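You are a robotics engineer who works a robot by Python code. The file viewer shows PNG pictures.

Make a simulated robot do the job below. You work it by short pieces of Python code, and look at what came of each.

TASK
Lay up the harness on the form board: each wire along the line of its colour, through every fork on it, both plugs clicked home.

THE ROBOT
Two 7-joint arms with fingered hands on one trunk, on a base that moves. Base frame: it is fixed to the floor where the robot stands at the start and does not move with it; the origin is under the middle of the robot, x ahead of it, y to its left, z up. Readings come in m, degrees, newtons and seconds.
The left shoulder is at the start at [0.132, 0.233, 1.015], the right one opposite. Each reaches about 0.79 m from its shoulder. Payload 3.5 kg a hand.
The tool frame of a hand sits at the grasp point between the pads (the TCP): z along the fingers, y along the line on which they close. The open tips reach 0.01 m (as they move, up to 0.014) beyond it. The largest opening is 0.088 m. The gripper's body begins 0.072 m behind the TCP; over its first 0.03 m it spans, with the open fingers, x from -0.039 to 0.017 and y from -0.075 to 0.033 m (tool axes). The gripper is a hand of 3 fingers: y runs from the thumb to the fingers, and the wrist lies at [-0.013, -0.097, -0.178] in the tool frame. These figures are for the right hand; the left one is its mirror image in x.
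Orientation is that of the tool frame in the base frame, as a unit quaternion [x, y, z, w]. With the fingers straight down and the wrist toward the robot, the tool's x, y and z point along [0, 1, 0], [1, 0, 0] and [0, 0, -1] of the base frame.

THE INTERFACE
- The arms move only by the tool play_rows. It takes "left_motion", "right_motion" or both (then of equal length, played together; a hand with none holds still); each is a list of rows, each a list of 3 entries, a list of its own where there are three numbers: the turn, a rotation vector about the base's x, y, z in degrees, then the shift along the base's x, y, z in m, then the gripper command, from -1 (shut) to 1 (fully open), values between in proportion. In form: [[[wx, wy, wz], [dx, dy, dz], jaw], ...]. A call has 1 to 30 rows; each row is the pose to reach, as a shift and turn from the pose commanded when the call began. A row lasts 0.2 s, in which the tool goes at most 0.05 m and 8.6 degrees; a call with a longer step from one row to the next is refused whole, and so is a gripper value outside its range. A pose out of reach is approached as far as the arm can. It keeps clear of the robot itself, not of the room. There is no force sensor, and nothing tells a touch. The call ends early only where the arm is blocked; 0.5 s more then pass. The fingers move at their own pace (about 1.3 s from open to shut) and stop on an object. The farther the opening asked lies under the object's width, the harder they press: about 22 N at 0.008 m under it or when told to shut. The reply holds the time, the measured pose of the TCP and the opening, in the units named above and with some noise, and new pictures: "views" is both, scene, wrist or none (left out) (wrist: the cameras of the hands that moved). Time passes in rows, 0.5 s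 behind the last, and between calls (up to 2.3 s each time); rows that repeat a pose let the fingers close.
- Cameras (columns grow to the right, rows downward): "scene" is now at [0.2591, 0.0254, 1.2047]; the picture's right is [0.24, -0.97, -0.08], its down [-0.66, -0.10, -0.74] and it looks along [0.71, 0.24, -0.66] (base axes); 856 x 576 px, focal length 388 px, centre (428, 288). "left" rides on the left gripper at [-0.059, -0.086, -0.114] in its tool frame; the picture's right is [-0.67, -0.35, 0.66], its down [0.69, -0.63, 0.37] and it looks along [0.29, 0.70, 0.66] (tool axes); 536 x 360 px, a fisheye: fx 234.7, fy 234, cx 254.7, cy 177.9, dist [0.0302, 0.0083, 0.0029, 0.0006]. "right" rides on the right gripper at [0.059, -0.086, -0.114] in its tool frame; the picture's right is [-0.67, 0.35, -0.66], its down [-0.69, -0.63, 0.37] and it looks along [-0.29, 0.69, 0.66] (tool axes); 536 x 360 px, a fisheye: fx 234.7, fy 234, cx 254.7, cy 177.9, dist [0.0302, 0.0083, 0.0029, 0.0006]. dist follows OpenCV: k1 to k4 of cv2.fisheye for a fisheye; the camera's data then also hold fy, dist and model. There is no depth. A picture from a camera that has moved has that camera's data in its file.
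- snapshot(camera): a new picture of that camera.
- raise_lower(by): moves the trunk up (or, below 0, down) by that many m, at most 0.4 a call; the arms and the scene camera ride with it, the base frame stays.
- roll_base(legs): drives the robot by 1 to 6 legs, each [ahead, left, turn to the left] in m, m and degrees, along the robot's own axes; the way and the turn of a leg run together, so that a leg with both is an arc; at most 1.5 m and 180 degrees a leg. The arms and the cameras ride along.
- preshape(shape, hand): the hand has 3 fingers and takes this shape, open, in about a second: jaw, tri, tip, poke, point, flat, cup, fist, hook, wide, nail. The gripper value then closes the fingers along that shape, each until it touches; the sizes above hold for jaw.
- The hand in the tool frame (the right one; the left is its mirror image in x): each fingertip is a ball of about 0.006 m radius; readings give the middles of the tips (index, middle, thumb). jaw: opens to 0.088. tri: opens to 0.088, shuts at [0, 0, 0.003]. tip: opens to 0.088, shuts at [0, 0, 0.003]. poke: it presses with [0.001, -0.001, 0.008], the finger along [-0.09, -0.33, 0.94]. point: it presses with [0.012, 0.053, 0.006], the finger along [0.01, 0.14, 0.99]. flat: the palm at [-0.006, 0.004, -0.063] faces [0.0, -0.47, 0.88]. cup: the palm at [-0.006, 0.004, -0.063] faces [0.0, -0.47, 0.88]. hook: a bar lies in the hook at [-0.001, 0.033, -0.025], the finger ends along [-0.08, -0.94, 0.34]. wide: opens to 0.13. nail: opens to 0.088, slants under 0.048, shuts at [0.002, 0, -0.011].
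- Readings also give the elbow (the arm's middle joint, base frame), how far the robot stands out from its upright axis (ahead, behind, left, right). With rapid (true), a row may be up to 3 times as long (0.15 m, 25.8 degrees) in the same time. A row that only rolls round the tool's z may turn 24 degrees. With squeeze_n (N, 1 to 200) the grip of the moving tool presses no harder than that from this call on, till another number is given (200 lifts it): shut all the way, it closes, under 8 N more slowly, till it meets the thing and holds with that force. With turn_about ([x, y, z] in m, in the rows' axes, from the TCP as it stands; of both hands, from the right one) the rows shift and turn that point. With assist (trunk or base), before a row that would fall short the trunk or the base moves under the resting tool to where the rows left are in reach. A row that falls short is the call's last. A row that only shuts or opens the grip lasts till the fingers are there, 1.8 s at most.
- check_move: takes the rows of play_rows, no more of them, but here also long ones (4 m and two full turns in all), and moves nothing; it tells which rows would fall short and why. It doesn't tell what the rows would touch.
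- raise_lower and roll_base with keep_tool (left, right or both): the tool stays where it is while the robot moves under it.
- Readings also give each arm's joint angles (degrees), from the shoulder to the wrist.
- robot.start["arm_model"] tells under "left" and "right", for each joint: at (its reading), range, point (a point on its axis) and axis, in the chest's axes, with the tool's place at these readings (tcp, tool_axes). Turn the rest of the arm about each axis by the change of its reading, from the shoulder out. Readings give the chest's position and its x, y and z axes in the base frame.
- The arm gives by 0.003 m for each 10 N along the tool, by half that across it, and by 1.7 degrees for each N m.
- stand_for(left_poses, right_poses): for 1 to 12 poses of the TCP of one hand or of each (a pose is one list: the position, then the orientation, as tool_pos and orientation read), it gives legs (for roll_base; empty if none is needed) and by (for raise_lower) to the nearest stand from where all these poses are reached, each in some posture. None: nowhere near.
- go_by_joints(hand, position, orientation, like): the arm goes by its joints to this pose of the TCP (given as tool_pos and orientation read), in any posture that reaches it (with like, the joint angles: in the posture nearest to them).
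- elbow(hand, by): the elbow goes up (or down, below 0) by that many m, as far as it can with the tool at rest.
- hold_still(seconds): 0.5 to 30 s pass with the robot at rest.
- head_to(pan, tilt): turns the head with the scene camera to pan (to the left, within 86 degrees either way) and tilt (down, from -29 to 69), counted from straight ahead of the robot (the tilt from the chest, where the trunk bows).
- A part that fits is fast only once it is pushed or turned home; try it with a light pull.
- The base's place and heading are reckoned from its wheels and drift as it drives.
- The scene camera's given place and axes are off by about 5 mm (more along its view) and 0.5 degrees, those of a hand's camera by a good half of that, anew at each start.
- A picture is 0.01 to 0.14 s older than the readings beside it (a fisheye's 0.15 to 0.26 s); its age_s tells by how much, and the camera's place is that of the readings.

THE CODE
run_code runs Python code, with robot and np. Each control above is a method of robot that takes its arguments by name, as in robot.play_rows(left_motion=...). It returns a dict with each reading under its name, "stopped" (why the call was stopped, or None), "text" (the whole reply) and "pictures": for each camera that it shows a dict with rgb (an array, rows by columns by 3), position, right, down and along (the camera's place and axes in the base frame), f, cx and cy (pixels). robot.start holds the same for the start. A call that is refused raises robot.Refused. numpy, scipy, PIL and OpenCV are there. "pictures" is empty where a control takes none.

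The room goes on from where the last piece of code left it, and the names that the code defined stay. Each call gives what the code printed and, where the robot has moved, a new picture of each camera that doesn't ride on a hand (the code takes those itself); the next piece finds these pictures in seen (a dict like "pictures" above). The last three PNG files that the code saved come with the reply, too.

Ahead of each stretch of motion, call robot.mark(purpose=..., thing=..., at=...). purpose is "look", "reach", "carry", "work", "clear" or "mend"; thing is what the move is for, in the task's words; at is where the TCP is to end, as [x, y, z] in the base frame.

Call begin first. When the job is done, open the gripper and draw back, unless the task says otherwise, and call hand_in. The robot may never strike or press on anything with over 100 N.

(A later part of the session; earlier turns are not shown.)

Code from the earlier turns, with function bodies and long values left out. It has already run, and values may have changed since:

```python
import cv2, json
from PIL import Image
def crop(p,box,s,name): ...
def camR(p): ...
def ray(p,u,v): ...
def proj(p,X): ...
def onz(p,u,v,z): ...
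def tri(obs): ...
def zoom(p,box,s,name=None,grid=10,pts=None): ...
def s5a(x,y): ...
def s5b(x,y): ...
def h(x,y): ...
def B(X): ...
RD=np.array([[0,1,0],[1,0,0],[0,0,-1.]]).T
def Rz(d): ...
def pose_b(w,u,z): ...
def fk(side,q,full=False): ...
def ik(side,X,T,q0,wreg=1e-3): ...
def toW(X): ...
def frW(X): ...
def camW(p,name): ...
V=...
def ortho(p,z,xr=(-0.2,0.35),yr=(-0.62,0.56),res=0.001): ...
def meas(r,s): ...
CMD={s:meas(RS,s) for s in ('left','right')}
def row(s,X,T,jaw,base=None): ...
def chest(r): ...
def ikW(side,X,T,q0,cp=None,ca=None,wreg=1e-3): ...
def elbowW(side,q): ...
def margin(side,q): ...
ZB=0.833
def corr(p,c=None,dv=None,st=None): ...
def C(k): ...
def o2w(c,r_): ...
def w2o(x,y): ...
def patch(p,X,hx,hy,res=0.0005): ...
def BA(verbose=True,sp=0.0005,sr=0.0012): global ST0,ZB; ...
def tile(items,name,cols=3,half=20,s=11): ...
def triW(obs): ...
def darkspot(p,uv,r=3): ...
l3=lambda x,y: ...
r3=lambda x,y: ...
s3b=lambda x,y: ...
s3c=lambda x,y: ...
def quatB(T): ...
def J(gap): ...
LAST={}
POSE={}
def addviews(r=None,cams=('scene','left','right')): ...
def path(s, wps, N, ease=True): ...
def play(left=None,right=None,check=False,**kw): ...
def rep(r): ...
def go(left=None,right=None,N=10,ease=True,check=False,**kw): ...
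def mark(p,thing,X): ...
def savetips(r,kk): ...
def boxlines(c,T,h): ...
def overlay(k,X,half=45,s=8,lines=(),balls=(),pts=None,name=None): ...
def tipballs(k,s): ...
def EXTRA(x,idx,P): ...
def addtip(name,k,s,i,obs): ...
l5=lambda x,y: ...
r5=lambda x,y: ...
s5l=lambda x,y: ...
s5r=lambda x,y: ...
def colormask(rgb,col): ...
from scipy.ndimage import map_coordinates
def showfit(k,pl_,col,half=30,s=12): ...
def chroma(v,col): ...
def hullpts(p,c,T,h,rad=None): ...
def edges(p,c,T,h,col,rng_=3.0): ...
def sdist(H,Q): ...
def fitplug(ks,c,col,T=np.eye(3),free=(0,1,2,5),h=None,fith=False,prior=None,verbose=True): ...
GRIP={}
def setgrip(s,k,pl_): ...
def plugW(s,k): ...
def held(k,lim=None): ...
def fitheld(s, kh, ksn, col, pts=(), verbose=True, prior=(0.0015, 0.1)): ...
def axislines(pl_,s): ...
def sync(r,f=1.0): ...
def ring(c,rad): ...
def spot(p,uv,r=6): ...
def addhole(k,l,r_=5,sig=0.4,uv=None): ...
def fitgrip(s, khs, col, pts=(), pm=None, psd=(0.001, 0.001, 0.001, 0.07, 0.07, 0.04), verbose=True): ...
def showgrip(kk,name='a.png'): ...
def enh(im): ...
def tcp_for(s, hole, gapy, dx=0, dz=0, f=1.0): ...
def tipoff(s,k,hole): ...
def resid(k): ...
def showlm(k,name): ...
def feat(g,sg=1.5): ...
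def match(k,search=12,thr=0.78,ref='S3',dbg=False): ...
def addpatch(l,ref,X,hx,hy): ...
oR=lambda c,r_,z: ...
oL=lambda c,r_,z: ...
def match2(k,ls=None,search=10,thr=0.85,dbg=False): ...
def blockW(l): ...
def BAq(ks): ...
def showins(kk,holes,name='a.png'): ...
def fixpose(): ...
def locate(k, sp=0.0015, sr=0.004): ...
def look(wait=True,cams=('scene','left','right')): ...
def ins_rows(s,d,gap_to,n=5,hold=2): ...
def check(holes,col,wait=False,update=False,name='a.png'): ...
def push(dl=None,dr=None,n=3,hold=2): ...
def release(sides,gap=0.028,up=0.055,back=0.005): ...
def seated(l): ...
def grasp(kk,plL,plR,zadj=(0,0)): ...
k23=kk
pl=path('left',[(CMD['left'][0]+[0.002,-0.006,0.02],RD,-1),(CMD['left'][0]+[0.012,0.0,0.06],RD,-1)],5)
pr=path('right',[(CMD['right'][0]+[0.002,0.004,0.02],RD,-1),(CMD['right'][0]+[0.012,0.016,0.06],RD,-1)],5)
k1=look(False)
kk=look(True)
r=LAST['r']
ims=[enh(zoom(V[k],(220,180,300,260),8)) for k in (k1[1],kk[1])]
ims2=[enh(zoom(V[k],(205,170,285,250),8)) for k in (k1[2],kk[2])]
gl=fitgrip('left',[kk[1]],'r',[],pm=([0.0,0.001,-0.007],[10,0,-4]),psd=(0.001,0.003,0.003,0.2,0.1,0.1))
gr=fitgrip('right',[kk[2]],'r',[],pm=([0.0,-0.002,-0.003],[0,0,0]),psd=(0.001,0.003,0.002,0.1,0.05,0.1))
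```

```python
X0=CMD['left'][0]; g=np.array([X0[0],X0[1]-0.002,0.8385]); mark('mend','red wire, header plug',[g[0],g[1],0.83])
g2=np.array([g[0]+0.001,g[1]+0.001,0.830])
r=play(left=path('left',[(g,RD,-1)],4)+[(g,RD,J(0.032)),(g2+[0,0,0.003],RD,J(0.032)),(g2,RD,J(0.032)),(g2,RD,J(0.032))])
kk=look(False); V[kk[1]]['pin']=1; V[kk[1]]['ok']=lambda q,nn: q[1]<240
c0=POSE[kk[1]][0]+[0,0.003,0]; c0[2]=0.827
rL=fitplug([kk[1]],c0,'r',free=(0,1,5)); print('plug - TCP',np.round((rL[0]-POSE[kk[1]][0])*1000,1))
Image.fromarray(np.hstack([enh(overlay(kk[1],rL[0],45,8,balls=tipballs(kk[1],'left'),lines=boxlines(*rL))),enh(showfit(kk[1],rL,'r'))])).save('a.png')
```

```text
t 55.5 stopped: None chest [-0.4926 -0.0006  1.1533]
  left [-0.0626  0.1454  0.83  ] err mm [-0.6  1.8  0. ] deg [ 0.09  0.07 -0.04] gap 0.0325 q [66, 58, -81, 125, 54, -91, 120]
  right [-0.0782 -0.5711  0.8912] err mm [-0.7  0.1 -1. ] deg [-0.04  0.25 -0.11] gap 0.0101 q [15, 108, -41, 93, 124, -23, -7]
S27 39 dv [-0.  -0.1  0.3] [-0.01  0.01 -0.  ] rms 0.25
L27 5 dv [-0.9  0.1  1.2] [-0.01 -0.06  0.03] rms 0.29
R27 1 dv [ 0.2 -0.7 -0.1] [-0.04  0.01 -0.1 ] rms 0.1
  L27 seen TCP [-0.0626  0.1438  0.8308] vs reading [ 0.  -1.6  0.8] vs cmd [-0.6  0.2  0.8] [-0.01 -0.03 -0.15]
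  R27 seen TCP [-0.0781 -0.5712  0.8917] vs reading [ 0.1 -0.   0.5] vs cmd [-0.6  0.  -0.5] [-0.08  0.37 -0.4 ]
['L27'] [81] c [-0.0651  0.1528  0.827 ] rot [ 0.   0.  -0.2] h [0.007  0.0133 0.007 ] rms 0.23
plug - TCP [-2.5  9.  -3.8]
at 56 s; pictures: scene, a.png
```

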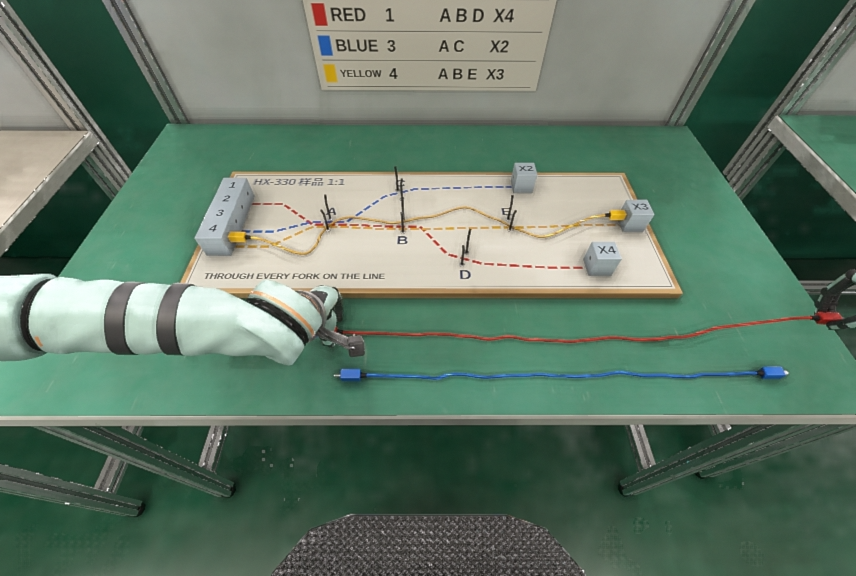

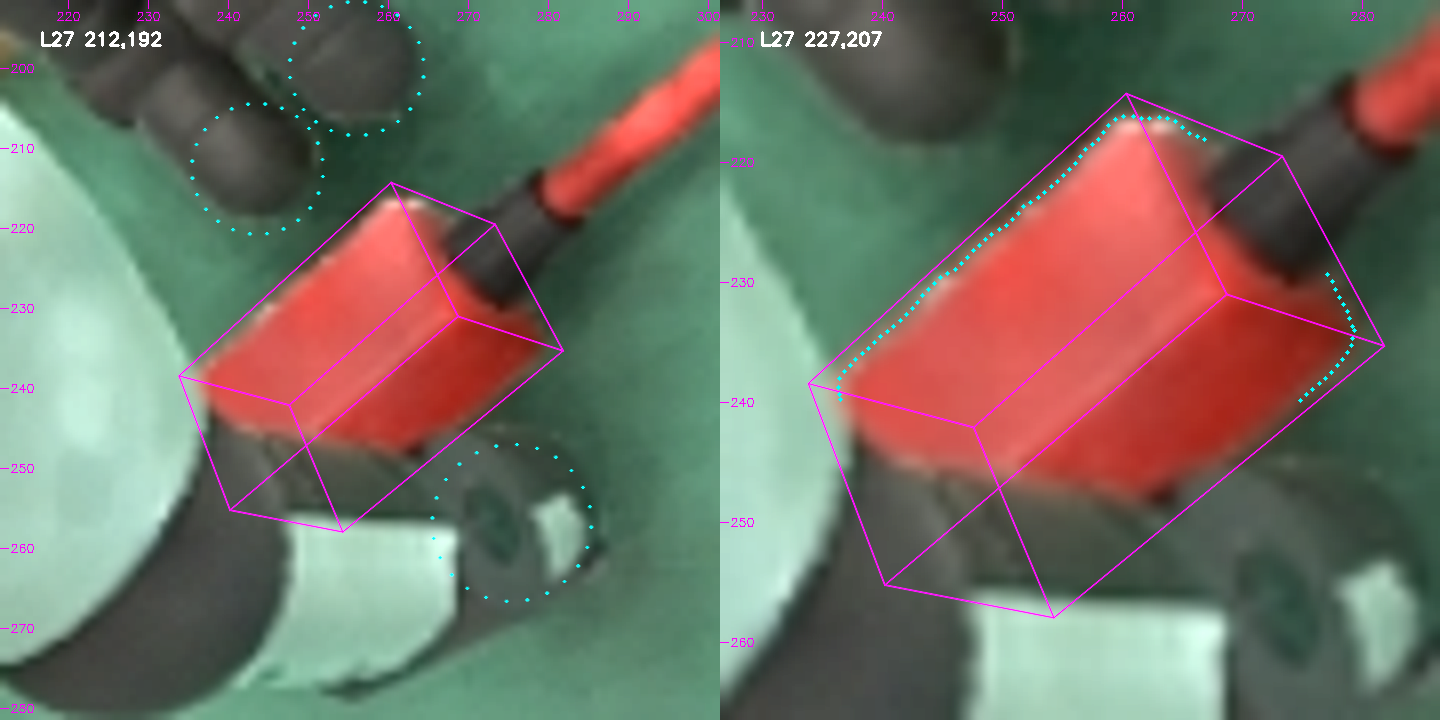

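```python
g=CMD['left'][0]+[-0.002,0.0060,-0.0008]
r=play(left=[(g,RD,J(0.032)),(g,RD,J(0.028)),(g,RD,-1),(g,RD,-1),(g,RD,-1)],squeeze_n=10); print(r['left_fingertips'])
kk=look(False); held(kk[1],229)
rL=fitplug([kk[1]],rL[0],'r',free=(0,1,5)); print('plug - TCP',np.round((rL[0]-POSE[kk[1]][0])*1000,1)); setgrip('left',kk[1],rL)
Image.fromarray(np.hstack([enh(overlay(kk[1],rL[0],45,8,balls=tipballs(kk[1],'left'),lines=boxlines(*rL))),enh(showfit(kk[1],rL,'r'))])).save('a.png')
```

```text
t 57.8 stopped: None chest [-0.4917 -0.0003  1.1522]
  left [-0.0658  0.1507  0.8308] err mm [-1.9  1.1  1.6] deg [ 0.09  0.07 -0.04] gap 0.0078 q [67, 59, -82, 126, 54, -90, 121]
  right [-0.0784 -0.5713  0.8912] err mm [-0.9 -0.1 -1. ] deg [-0.04  0.25 -0.11] gap 0.0101 q [15, 108, -41, 94, 124, -23, -8]
[[-0.0044, 0.0108, 0.0033], [0.0089, 0.0107, 0.0039], [0.0002, -0.0128, 0.0027]]
S28 40 dv [-0.3 -0.2  0. ] [-0.01 -0.01 -0.  ] rms 0.23
L28 6 dv [-1.3 -1.1  0.5] [-0.01  0.02  0.07] rms 0.35
R28 1 dv [ 0.2 -0.6 -0.1] [-0.03 -0.   -0.09] rms 0.08
  L28 seen TCP [-0.0663  0.15    0.8295] vs reading [-0.5 -0.8 -1.3] vs cmd [-2.4  0.4  0.3] [ 0.07  0.04 -0.01]
  R28 seen TCP [-0.0782 -0.5712  0.8918] vs reading [0.2 0.1 0.6] vs cmd [-0.7  0.  -0.4] [-0.07  0.36 -0.39]
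['L28'] [78] c [-0.0667  0.1533  0.827 ] rot [ 0.   0.  -0.5] h [0.007  0.0133 0.007 ] rms 0.2
plug - TCP [-0.3  3.4 -2.5]
left [ 0.0034 -0.0003  0.0026]
at 58 s; pictures: scene, a.png
```

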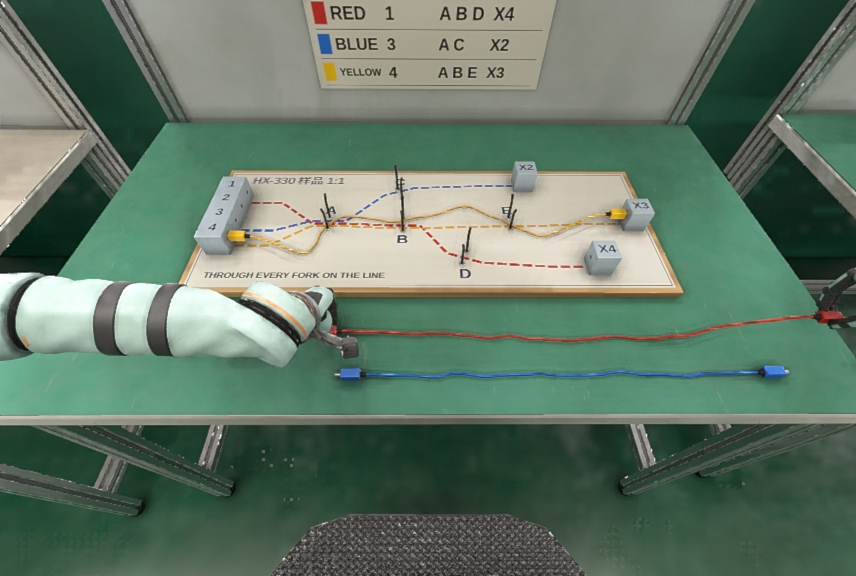

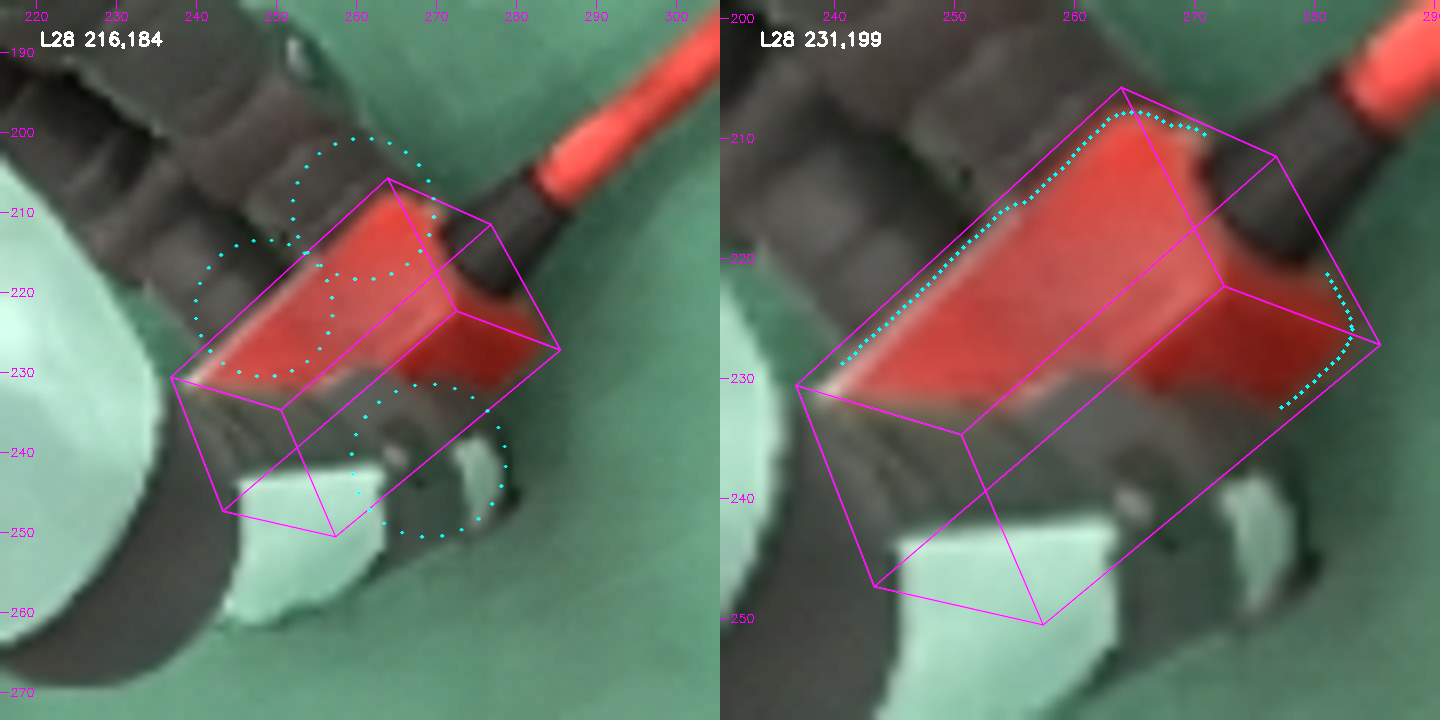

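```python
from scipy.optimize import minimize
def hang(L,span,h0,h1,ell=0.04,N=50,p0=0,p1=0):
    # planar wire, clamped ends; heights above the board; returns horizontal distance and height
    ds=L/N; 
    def xy(th): return np.r_[0,np.cumsum(np.cos(th))*ds],h0+np.r_[0,np.cumsum(np.sin(th))*ds]
    def E(th):
        x,z=xy(th); k=np.diff(np.r_[p0,th,p1]); return (0.5*ell**3*np.sum(k*k)/ds+z.sum()*ds)*100
    cons=[{'type':'eq','fun':lambda th:np.array([xy(th)[0][-1]-span,xy(th)[1][-1]-h1])},{'type':'ineq','fun':lambda th:xy(th)[1][1:-1]-0.002}]
    t=np.linspace(-1,1,N); s=minimize(E,np.arctan2(h1-h0,span)+0.4*t,constraints=cons,method='SLSQP',options={'maxiter':400}); return xy(s.x)
# check on the yellow wire as it hung (picture S7)
pts=[]
for ell in (0.03,0.05):
    x,z=hang(0.746,0.726,0.181,0.181,ell); print(ell,'sag',0.181-z.min())
print('seen low point z',[onz(C('S7'),440,173,z_) for z_ in (0.93,0.945)])
for ell in (0.03,0.05):
  for yl,zl,yr,zr in ((0.365,0.905,-0.225,1.13),(0.365,0.905,-0.235,1.13),(0.365,0.905,-0.27,1.09),(0.365,0.905,-0.28,1.09),(0.365,0.905,-0.26,1.10)):
    y0=yl-0.018; x,z=hang(0.703,y0-(yr+0.02),zl-0.003-ZB,zr-0.004-ZB,ell); f=lambda y:round(float(np.interp(y0-y,x,z)),3)
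    print(ell,yr,zr,'A',f(0.186),'B',f(0.046),'D',f(0.046-0.131),'E',f(-0.154))
```

```text
0.03 sag 0.07479221713710223
0.05 sag 0.07530270066313166
seen low point z [array([ 0.192 , -0.0216,  0.93  ]), array([ 0.1722, -0.0208,  0.945 ])]
0.03 -0.225 1.13 A 0.002 B 0.012 D 0.103 E 0.2
0.03 -0.235 1.13 A 0.003 B 0.019 D 0.108 E 0.194
0.03 -0.27 1.09 A 0.005 B 0.013 D 0.077 E 0.136
0.03 -0.28 1.09 A 0.011 B 0.02 D 0.081 E 0.136
0.03 -0.26 1.1 A 0.004 B 0.013 D 0.082 E 0.148
0.05 -0.225 1.13 A 0.003 B 0.011 D 0.105 E 0.211
0.05 -0.235 1.13 A 0.004 B 0.017 D 0.109 E 0.202
0.05 -0.27 1.09 A 0.006 B 0.012 D 0.077 E 0.14
0.05 -0.28 1.09 A 0.011 B 0.019 D 0.082 E 0.139
0.05 -0.26 1.1 A 0.005 B 0.012 D 0.082 E 0.153
at 58 s; pictures: none, as the robot has not moved
```

```python
Lw=[([-0.06,0.162,0.92],RD,-1,0.17),([0.02,0.255,1.005],RD,-1,0.52),([0.1615,0.382,1.01],RD,-1,1)]
Rw=[([-0.07,-0.555,0.945],RD,-1,0.17),([0.01,-0.458,1.05],RD,-1,0.52),([0.158,-0.325,1.10],RD,-1,1)]
pl=path('left',Lw,19); pr=path('right',Rw,19); print(max(np.linalg.norm(a[0]-b[0]) for a,b in zip(pl,pr)))
if play(pl,pr,check=True):
    mark('carry','red wire',Lw[-1][0]); r=play(pl+pl[-1:],pr+pr[-1:]); kk=look(False)
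    crop(V[kk[1]],(0,0,536,360),2.5,'a.png'); crop(V[kk[2]],(0,0,536,360),2.5,'b.png')
```

```text
0.7224942480166813
['every row is in reach']
t 62.8 stopped: None chest [-0.4896  0.0005  1.1519]
  left [0.1603 0.3845 1.0113] err mm [-1.2  2.5  1.3] deg [ 0.    0.   -0.04] gap 0.0075 q [80, 69, -64, 68, 98, -68, 39]
  right [ 0.158  -0.326   1.0977] err mm [-0.  -1.  -2.3] deg [ 0.07 -0.09  0.05] gap 0.0091 q [80, 60, -39, 70, 93, -96, 51]
S29 38 dv [ 0.1 -0.2  0.2] [-0.    0.03  0.  ] rms 0.24
L29 12 dv [ 0.1  0.4 -1.3] [ 0.03 -0.07  0.01] rms 0.18
R29 13 dv [-0.8  1.8  0. ] [ 0.1  -0.01  0.  ] rms 0.27
  L29 seen TCP [0.1609 0.3843 1.0092] vs reading [ 0.6 -0.2 -2.1] vs cmd [-0.6  2.3 -0.8] [ 0.01 -0.02 -0.08]
  R29 seen TCP [ 0.1577 -0.3251  1.0988] vs reading [-0.3  0.9  1.1] vs cmd [-0.3 -0.1 -1.2] [0.06 0.04 0.16]
at 63 s; pictures: scene, a.png, b.png
```

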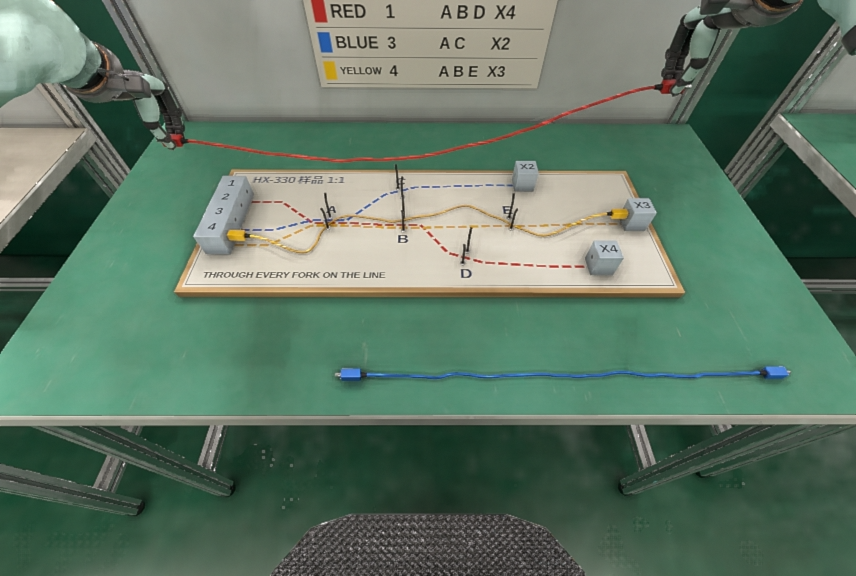

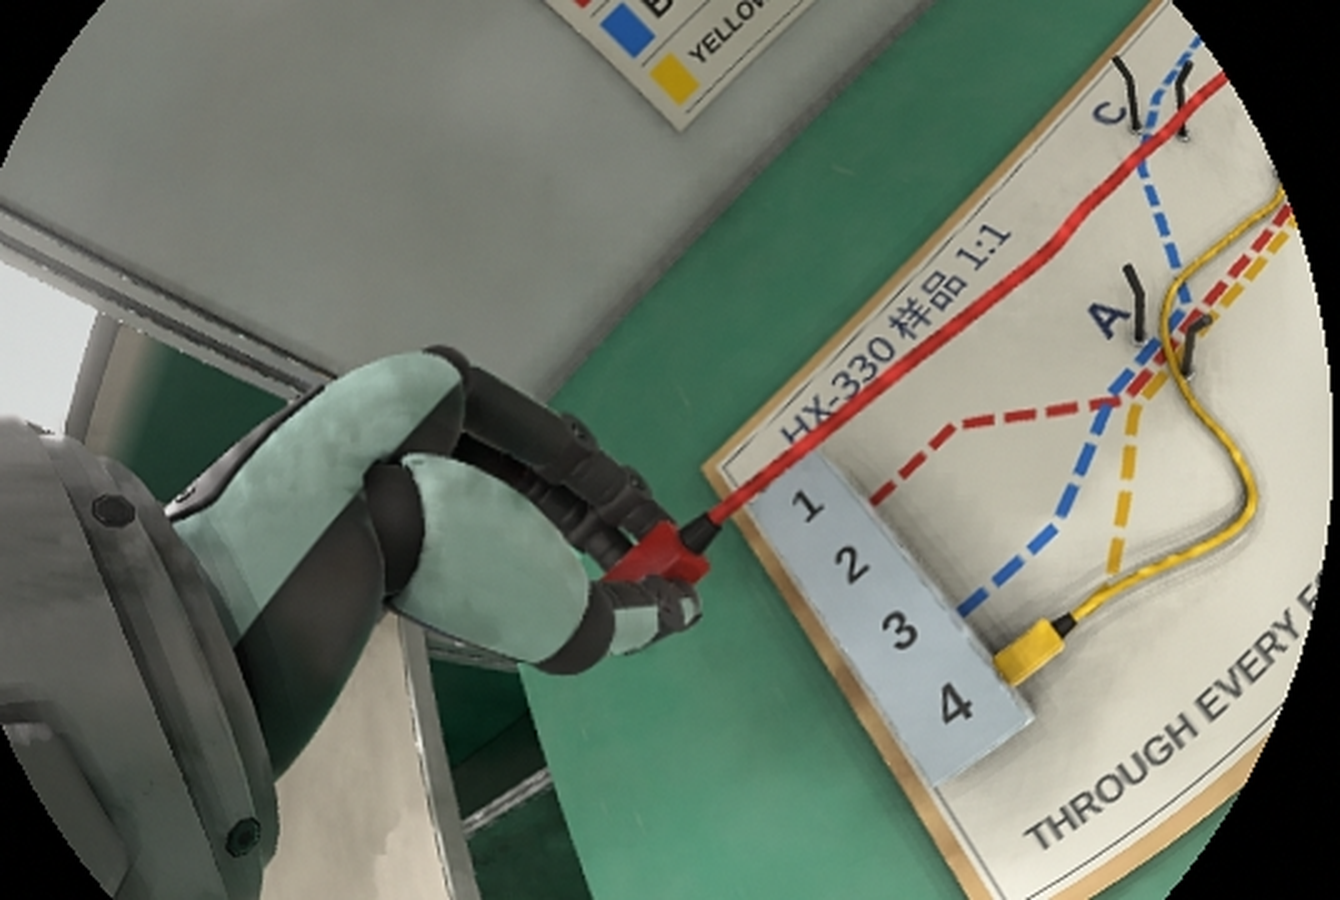

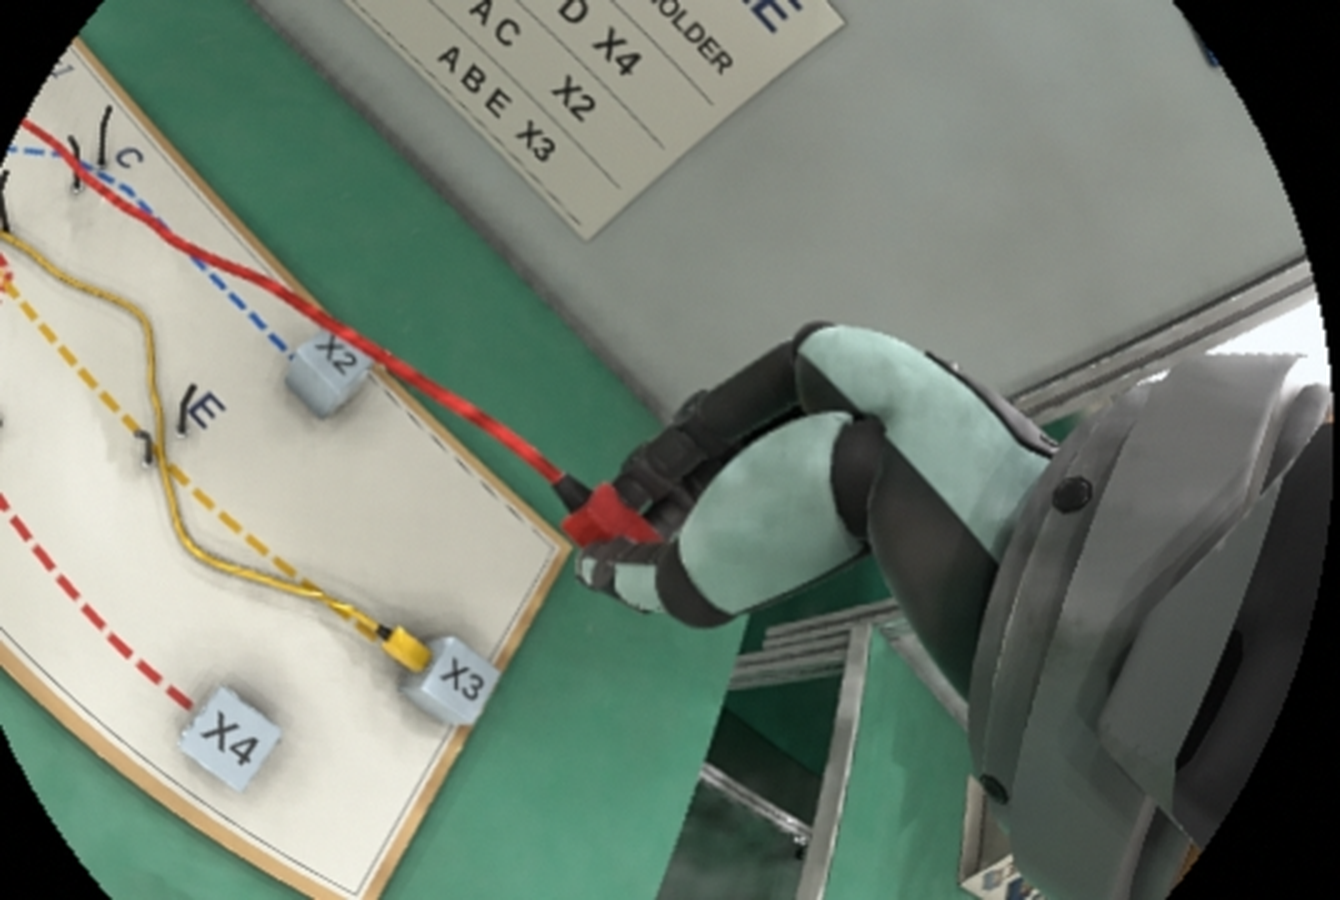

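```python
def wire_at(ks,col,y,xr,zr,top=2):
    xs=np.arange(xr[0],xr[1],0.001); zs=np.arange(zr[0],zr[1],0.001); G=np.stack(np.meshgrid(xs,[y],zs,indexing='ij'),-1).reshape(-1,3); sc=np.ones(len(G)); used=[]
    for k in ks:
        p=C(k); m=cv2.GaussianBlur(colormask(p['rgb'],col).astype(np.float32),(0,0),1.2); uv=proj(p,G); v=map_coordinates(m,[uv[:,1],uv[:,0]],order=1)
        if v.max()>0.15: sc*=v/v.max(); used.append(k)
    i=sc.argmax(); return np.round(G[i],3),round(float(sc[i]),2),used
for y,ks in ((0.186,kk[:2]),(0.046,kk),(-0.06,[kk[0],kk[2]])): print(wire_at(ks,'r',y,(0.12,0.2),(0.92,1.02)))
```

```text
(array([0.164, 0.186, 0.975]), 0.95, ['S29', 'L29'])
(array([0.196, 0.046, 0.923]), 0.16, ['S29', 'R29'])
(array([ 0.169, -0.06 ,  0.995]), 0.84, ['S29', 'R29'])
at 63 s; pictures: none, as the robot has not moved
```

```python
Lw=[([0.162,0.375,0.95],RD,-1,0.55),([0.163,0.363,0.905],RD,-1,1)]; Rw=[([0.152,-0.275,1.115],RD,-1,0.55),([0.150,-0.235,1.12],RD,-1,1)]
pl=path('left',Lw,10); pr=path('right',Rw,10)
if play(pl,pr,check=True):
    mark('work','red wire into forks A and B',Lw[-1][0]); r=play(pl,pr); kk=look(False)
    crop(V[kk[1]],(0,0,536,360),2.5,'a.png'); crop(V[kk[2]],(0,0,536,360),2.5,'b.png'); zoom(V[kk[0]],(160,60,700,310),2.7,'c.png',grid=0)
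```

```text
['every row is in reach']
t 65.4 stopped: None chest [-0.4909  0.0001  1.1537]
  left [0.1622 0.3655 0.9055] err mm [-0.8  2.5  0.5] deg [ 0.    0.   -0.04] gap 0.0075 q [72, 63, -67, 67, 87, -54, 41]
  right [ 0.1494 -0.236   1.1191] err mm [-0.6 -1.  -0.9] deg [ 0.07 -0.09  0.05] gap 0.0092 q [86, 53, -44, 75, 94, -102, 66]
S30 41 dv [-0.1 -0.1  0.2] [-0.01  0.01  0.01] rms 0.28
L30 10 dv [ 0.5  0.5 -0.1] [-0.02 -0.07  0.1 ] rms 0.24
R30 18 dv [-0.6  0.7 -1. ] [ 0.02  0.01 -0.01] rms 0.27
  L30 seen TCP [0.1623 0.3657 0.9038] vs reading [ 0.1  0.2 -1.7] vs cmd [-0.7  2.7 -1.2] [ 0.04 -0.02 -0.07]
  R30 seen TCP [ 0.1503 -0.2354  1.1195] vs reading [0.9 0.6 0.4] vs cmd [ 0.3 -0.4 -0.5] [0.03 0.01 0.16]
at 65 s; pictures: scene, a.png, b.png, c.png
```

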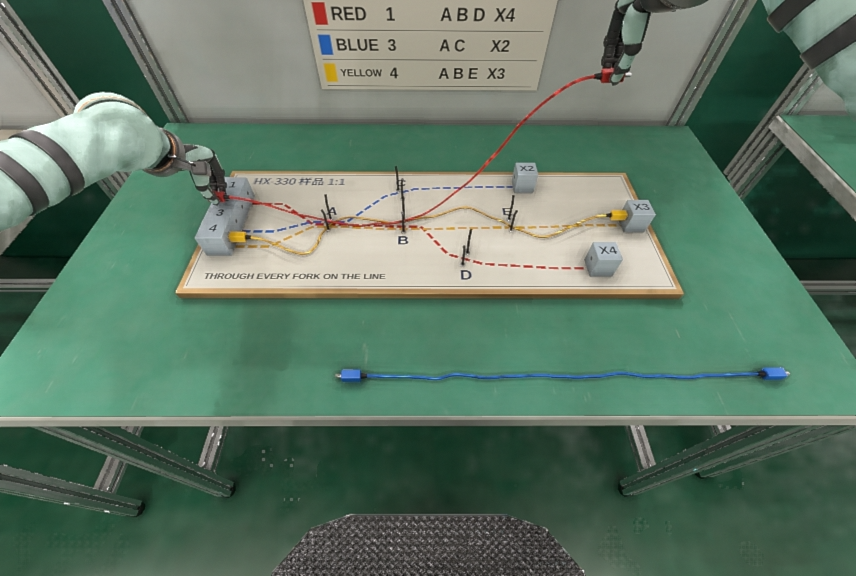

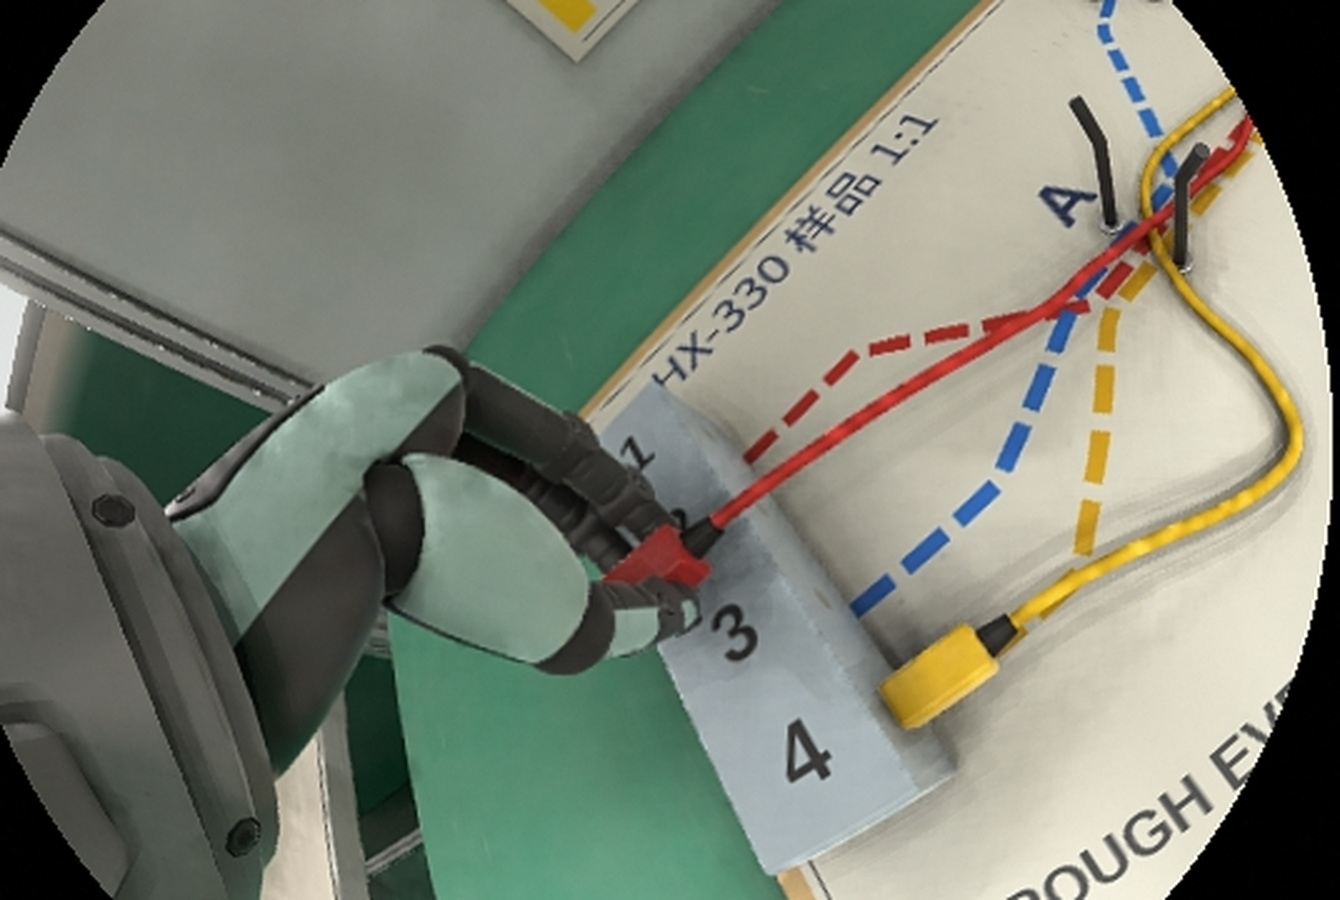

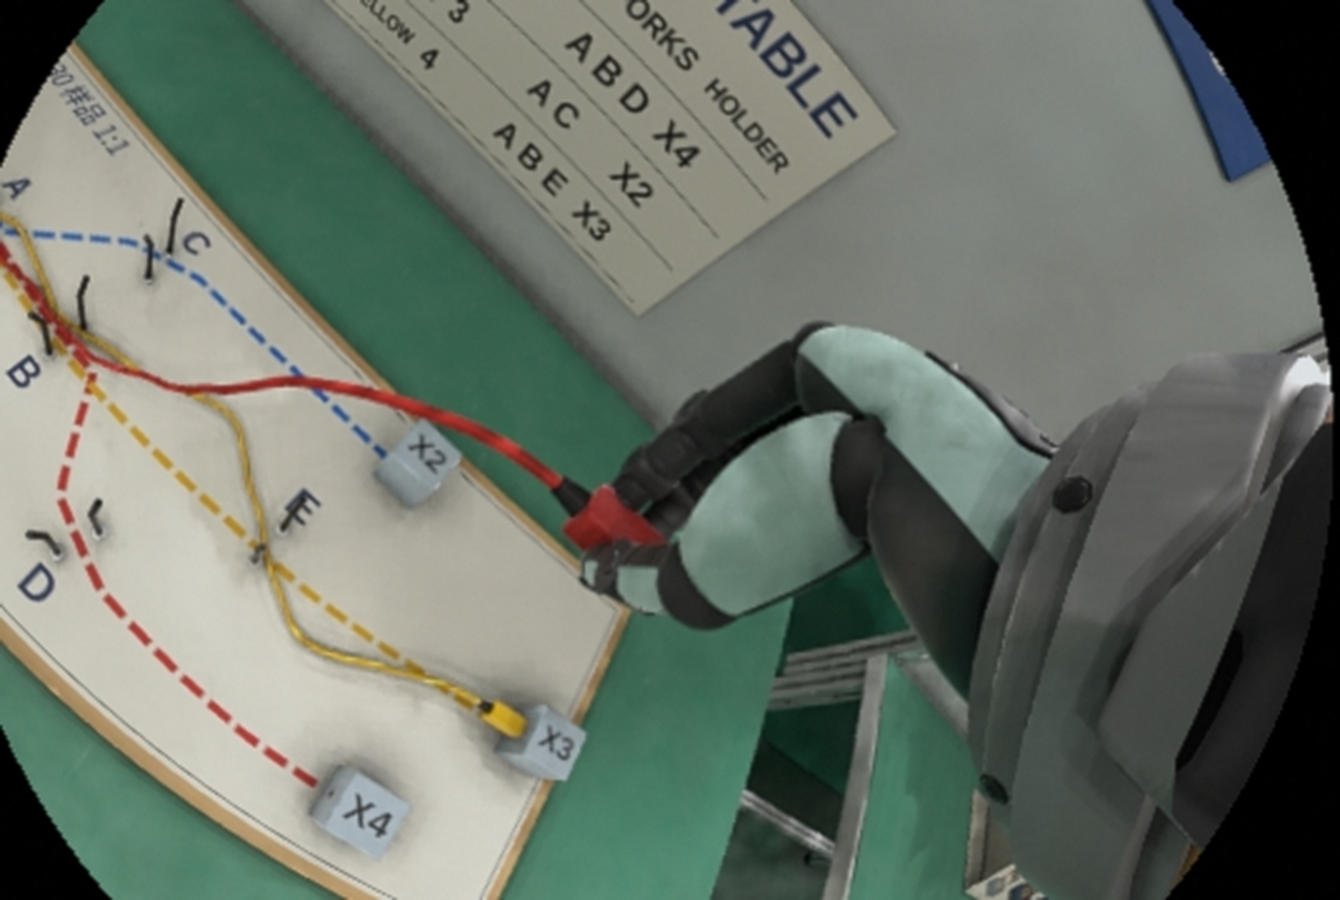

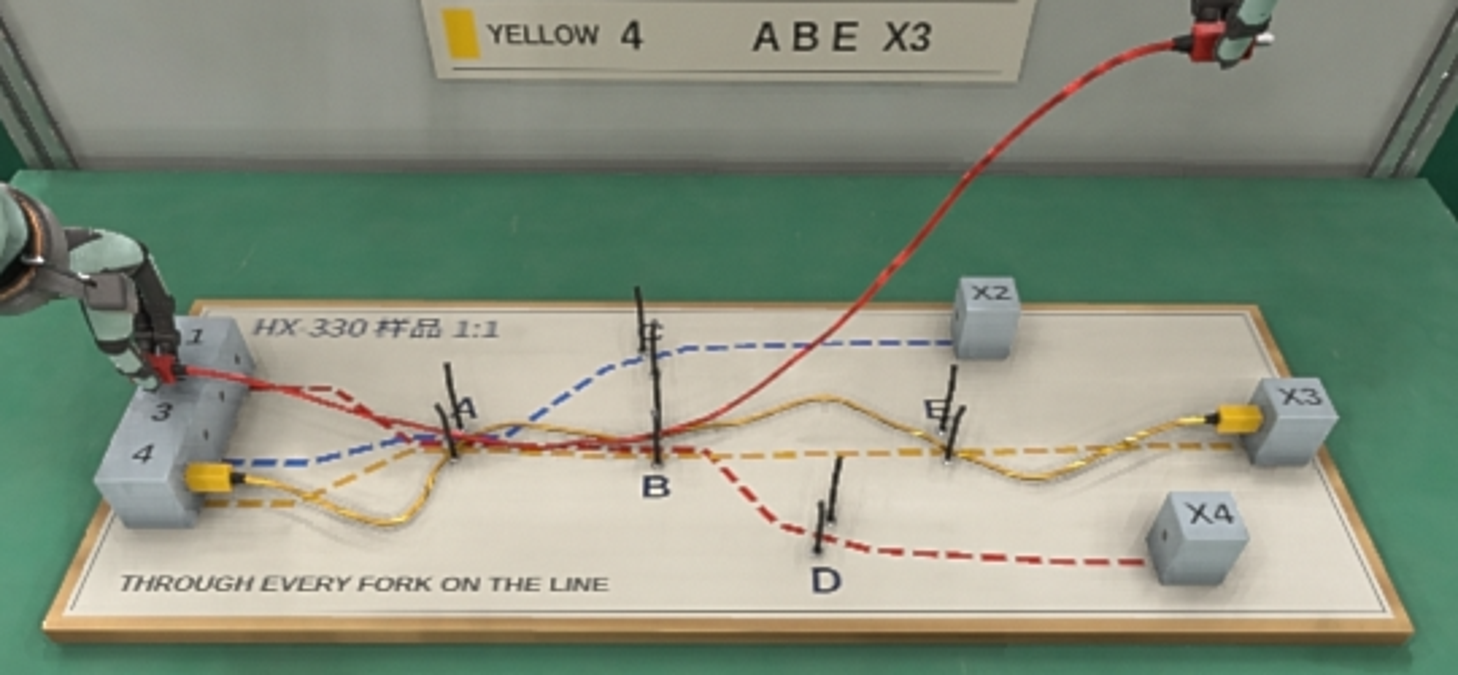

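```python
k30=kk; held(kk[1],229); held(kk[2],214); held('L29',229); held('R29',214)
piv=np.array([0.148,0.046]); arc=lambda a,rad,z:[piv[0]-rad*np.sin(np.radians(a)),piv[1]-rad*np.cos(np.radians(a)),z]
Rw=[(arc(16,0.279,1.12),Rz(-14)@RD,-1),(arc(32,0.277,1.118),Rz(-28)@RD,-1)]
if go(None,Rw,N=9,check=True):
    mark('work','red wire over fork D',Rw[-1][0]); pr=path('right',Rw,9); r=play(None,pr+pr[-1:]); kk=look(False)
    print(wire_at([kk[0],kk[2]],'r',-0.0655,(0.04,0.13),(0.885,1.0)),wire_at([kk[0],kk[2]],'r',-0.03,(0.06,0.14),(0.86,0.95)))
    crop(V[kk[2]],(0,0,536,360),2.5,'b.png'); zoom(V[kk[0]],(160,60,700,310),2.7,'c.png',grid=0)
    Image.fromarray(np.vstack([np.hstack([enh(overlay('S29',plugW('left','L29')[0],20,18)),enh(overlay('S29',plugW('right','R29')[0],20,18))]),np.hstack([enh(overlay('S30',plugW('left','L30')[0],20,18)),enh(overlay('S30',plugW('right','R30')[0],20,18))])])).save('a.png')
```

```text
['every row is in reach']
t 67.6 stopped: None chest [-0.4914  0.0009  1.1532]
  left [0.1621 0.3656 0.9057] err mm [-0.9  2.6  0.7] deg [ 0.    0.   -0.04] gap 0.0075 q [72, 63, -67, 67, 87, -54, 40]
  right [ 0.0001 -0.1884  1.1153] err mm [-1.1  0.5 -2.7] deg [-0.11 -0.04  0.09] gap 0.0101 q [100, 65, -65, 114, 117, -128, 140]
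S31 39 dv [-0.  -0.   0.3] [-0.02  0.01  0.  ] rms 0.27
L31 10 dv [ 0.8  0.1 -0.1] [-0.03 -0.11  0.1 ] rms 0.19
R31 17 dv [-0.4  0.2  2.1] [ 0.06 -0.15  0.05] rms 0.27
  L31 seen TCP [0.1627 0.3653 0.904 ] vs reading [ 0.6 -0.4 -1.7] vs cmd [-0.3  2.3 -1. ] [ 0.02 -0.08 -0.08]
  R31 seen TCP [ 0.0012 -0.1895  1.1165] vs reading [ 1.1 -1.2  1.2] vs cmd [-0.  -0.6 -1.5] [ 0.03 -0.07  0.07]
(array([ 0.096, -0.066,  0.949]), 0.86, ['S31', 'R31']) (array([ 0.12, -0.03,  0.9 ]), 0.88, ['S31', 'R31'])
at 68 s; pictures: scene, b.png, c.png, a.png
```

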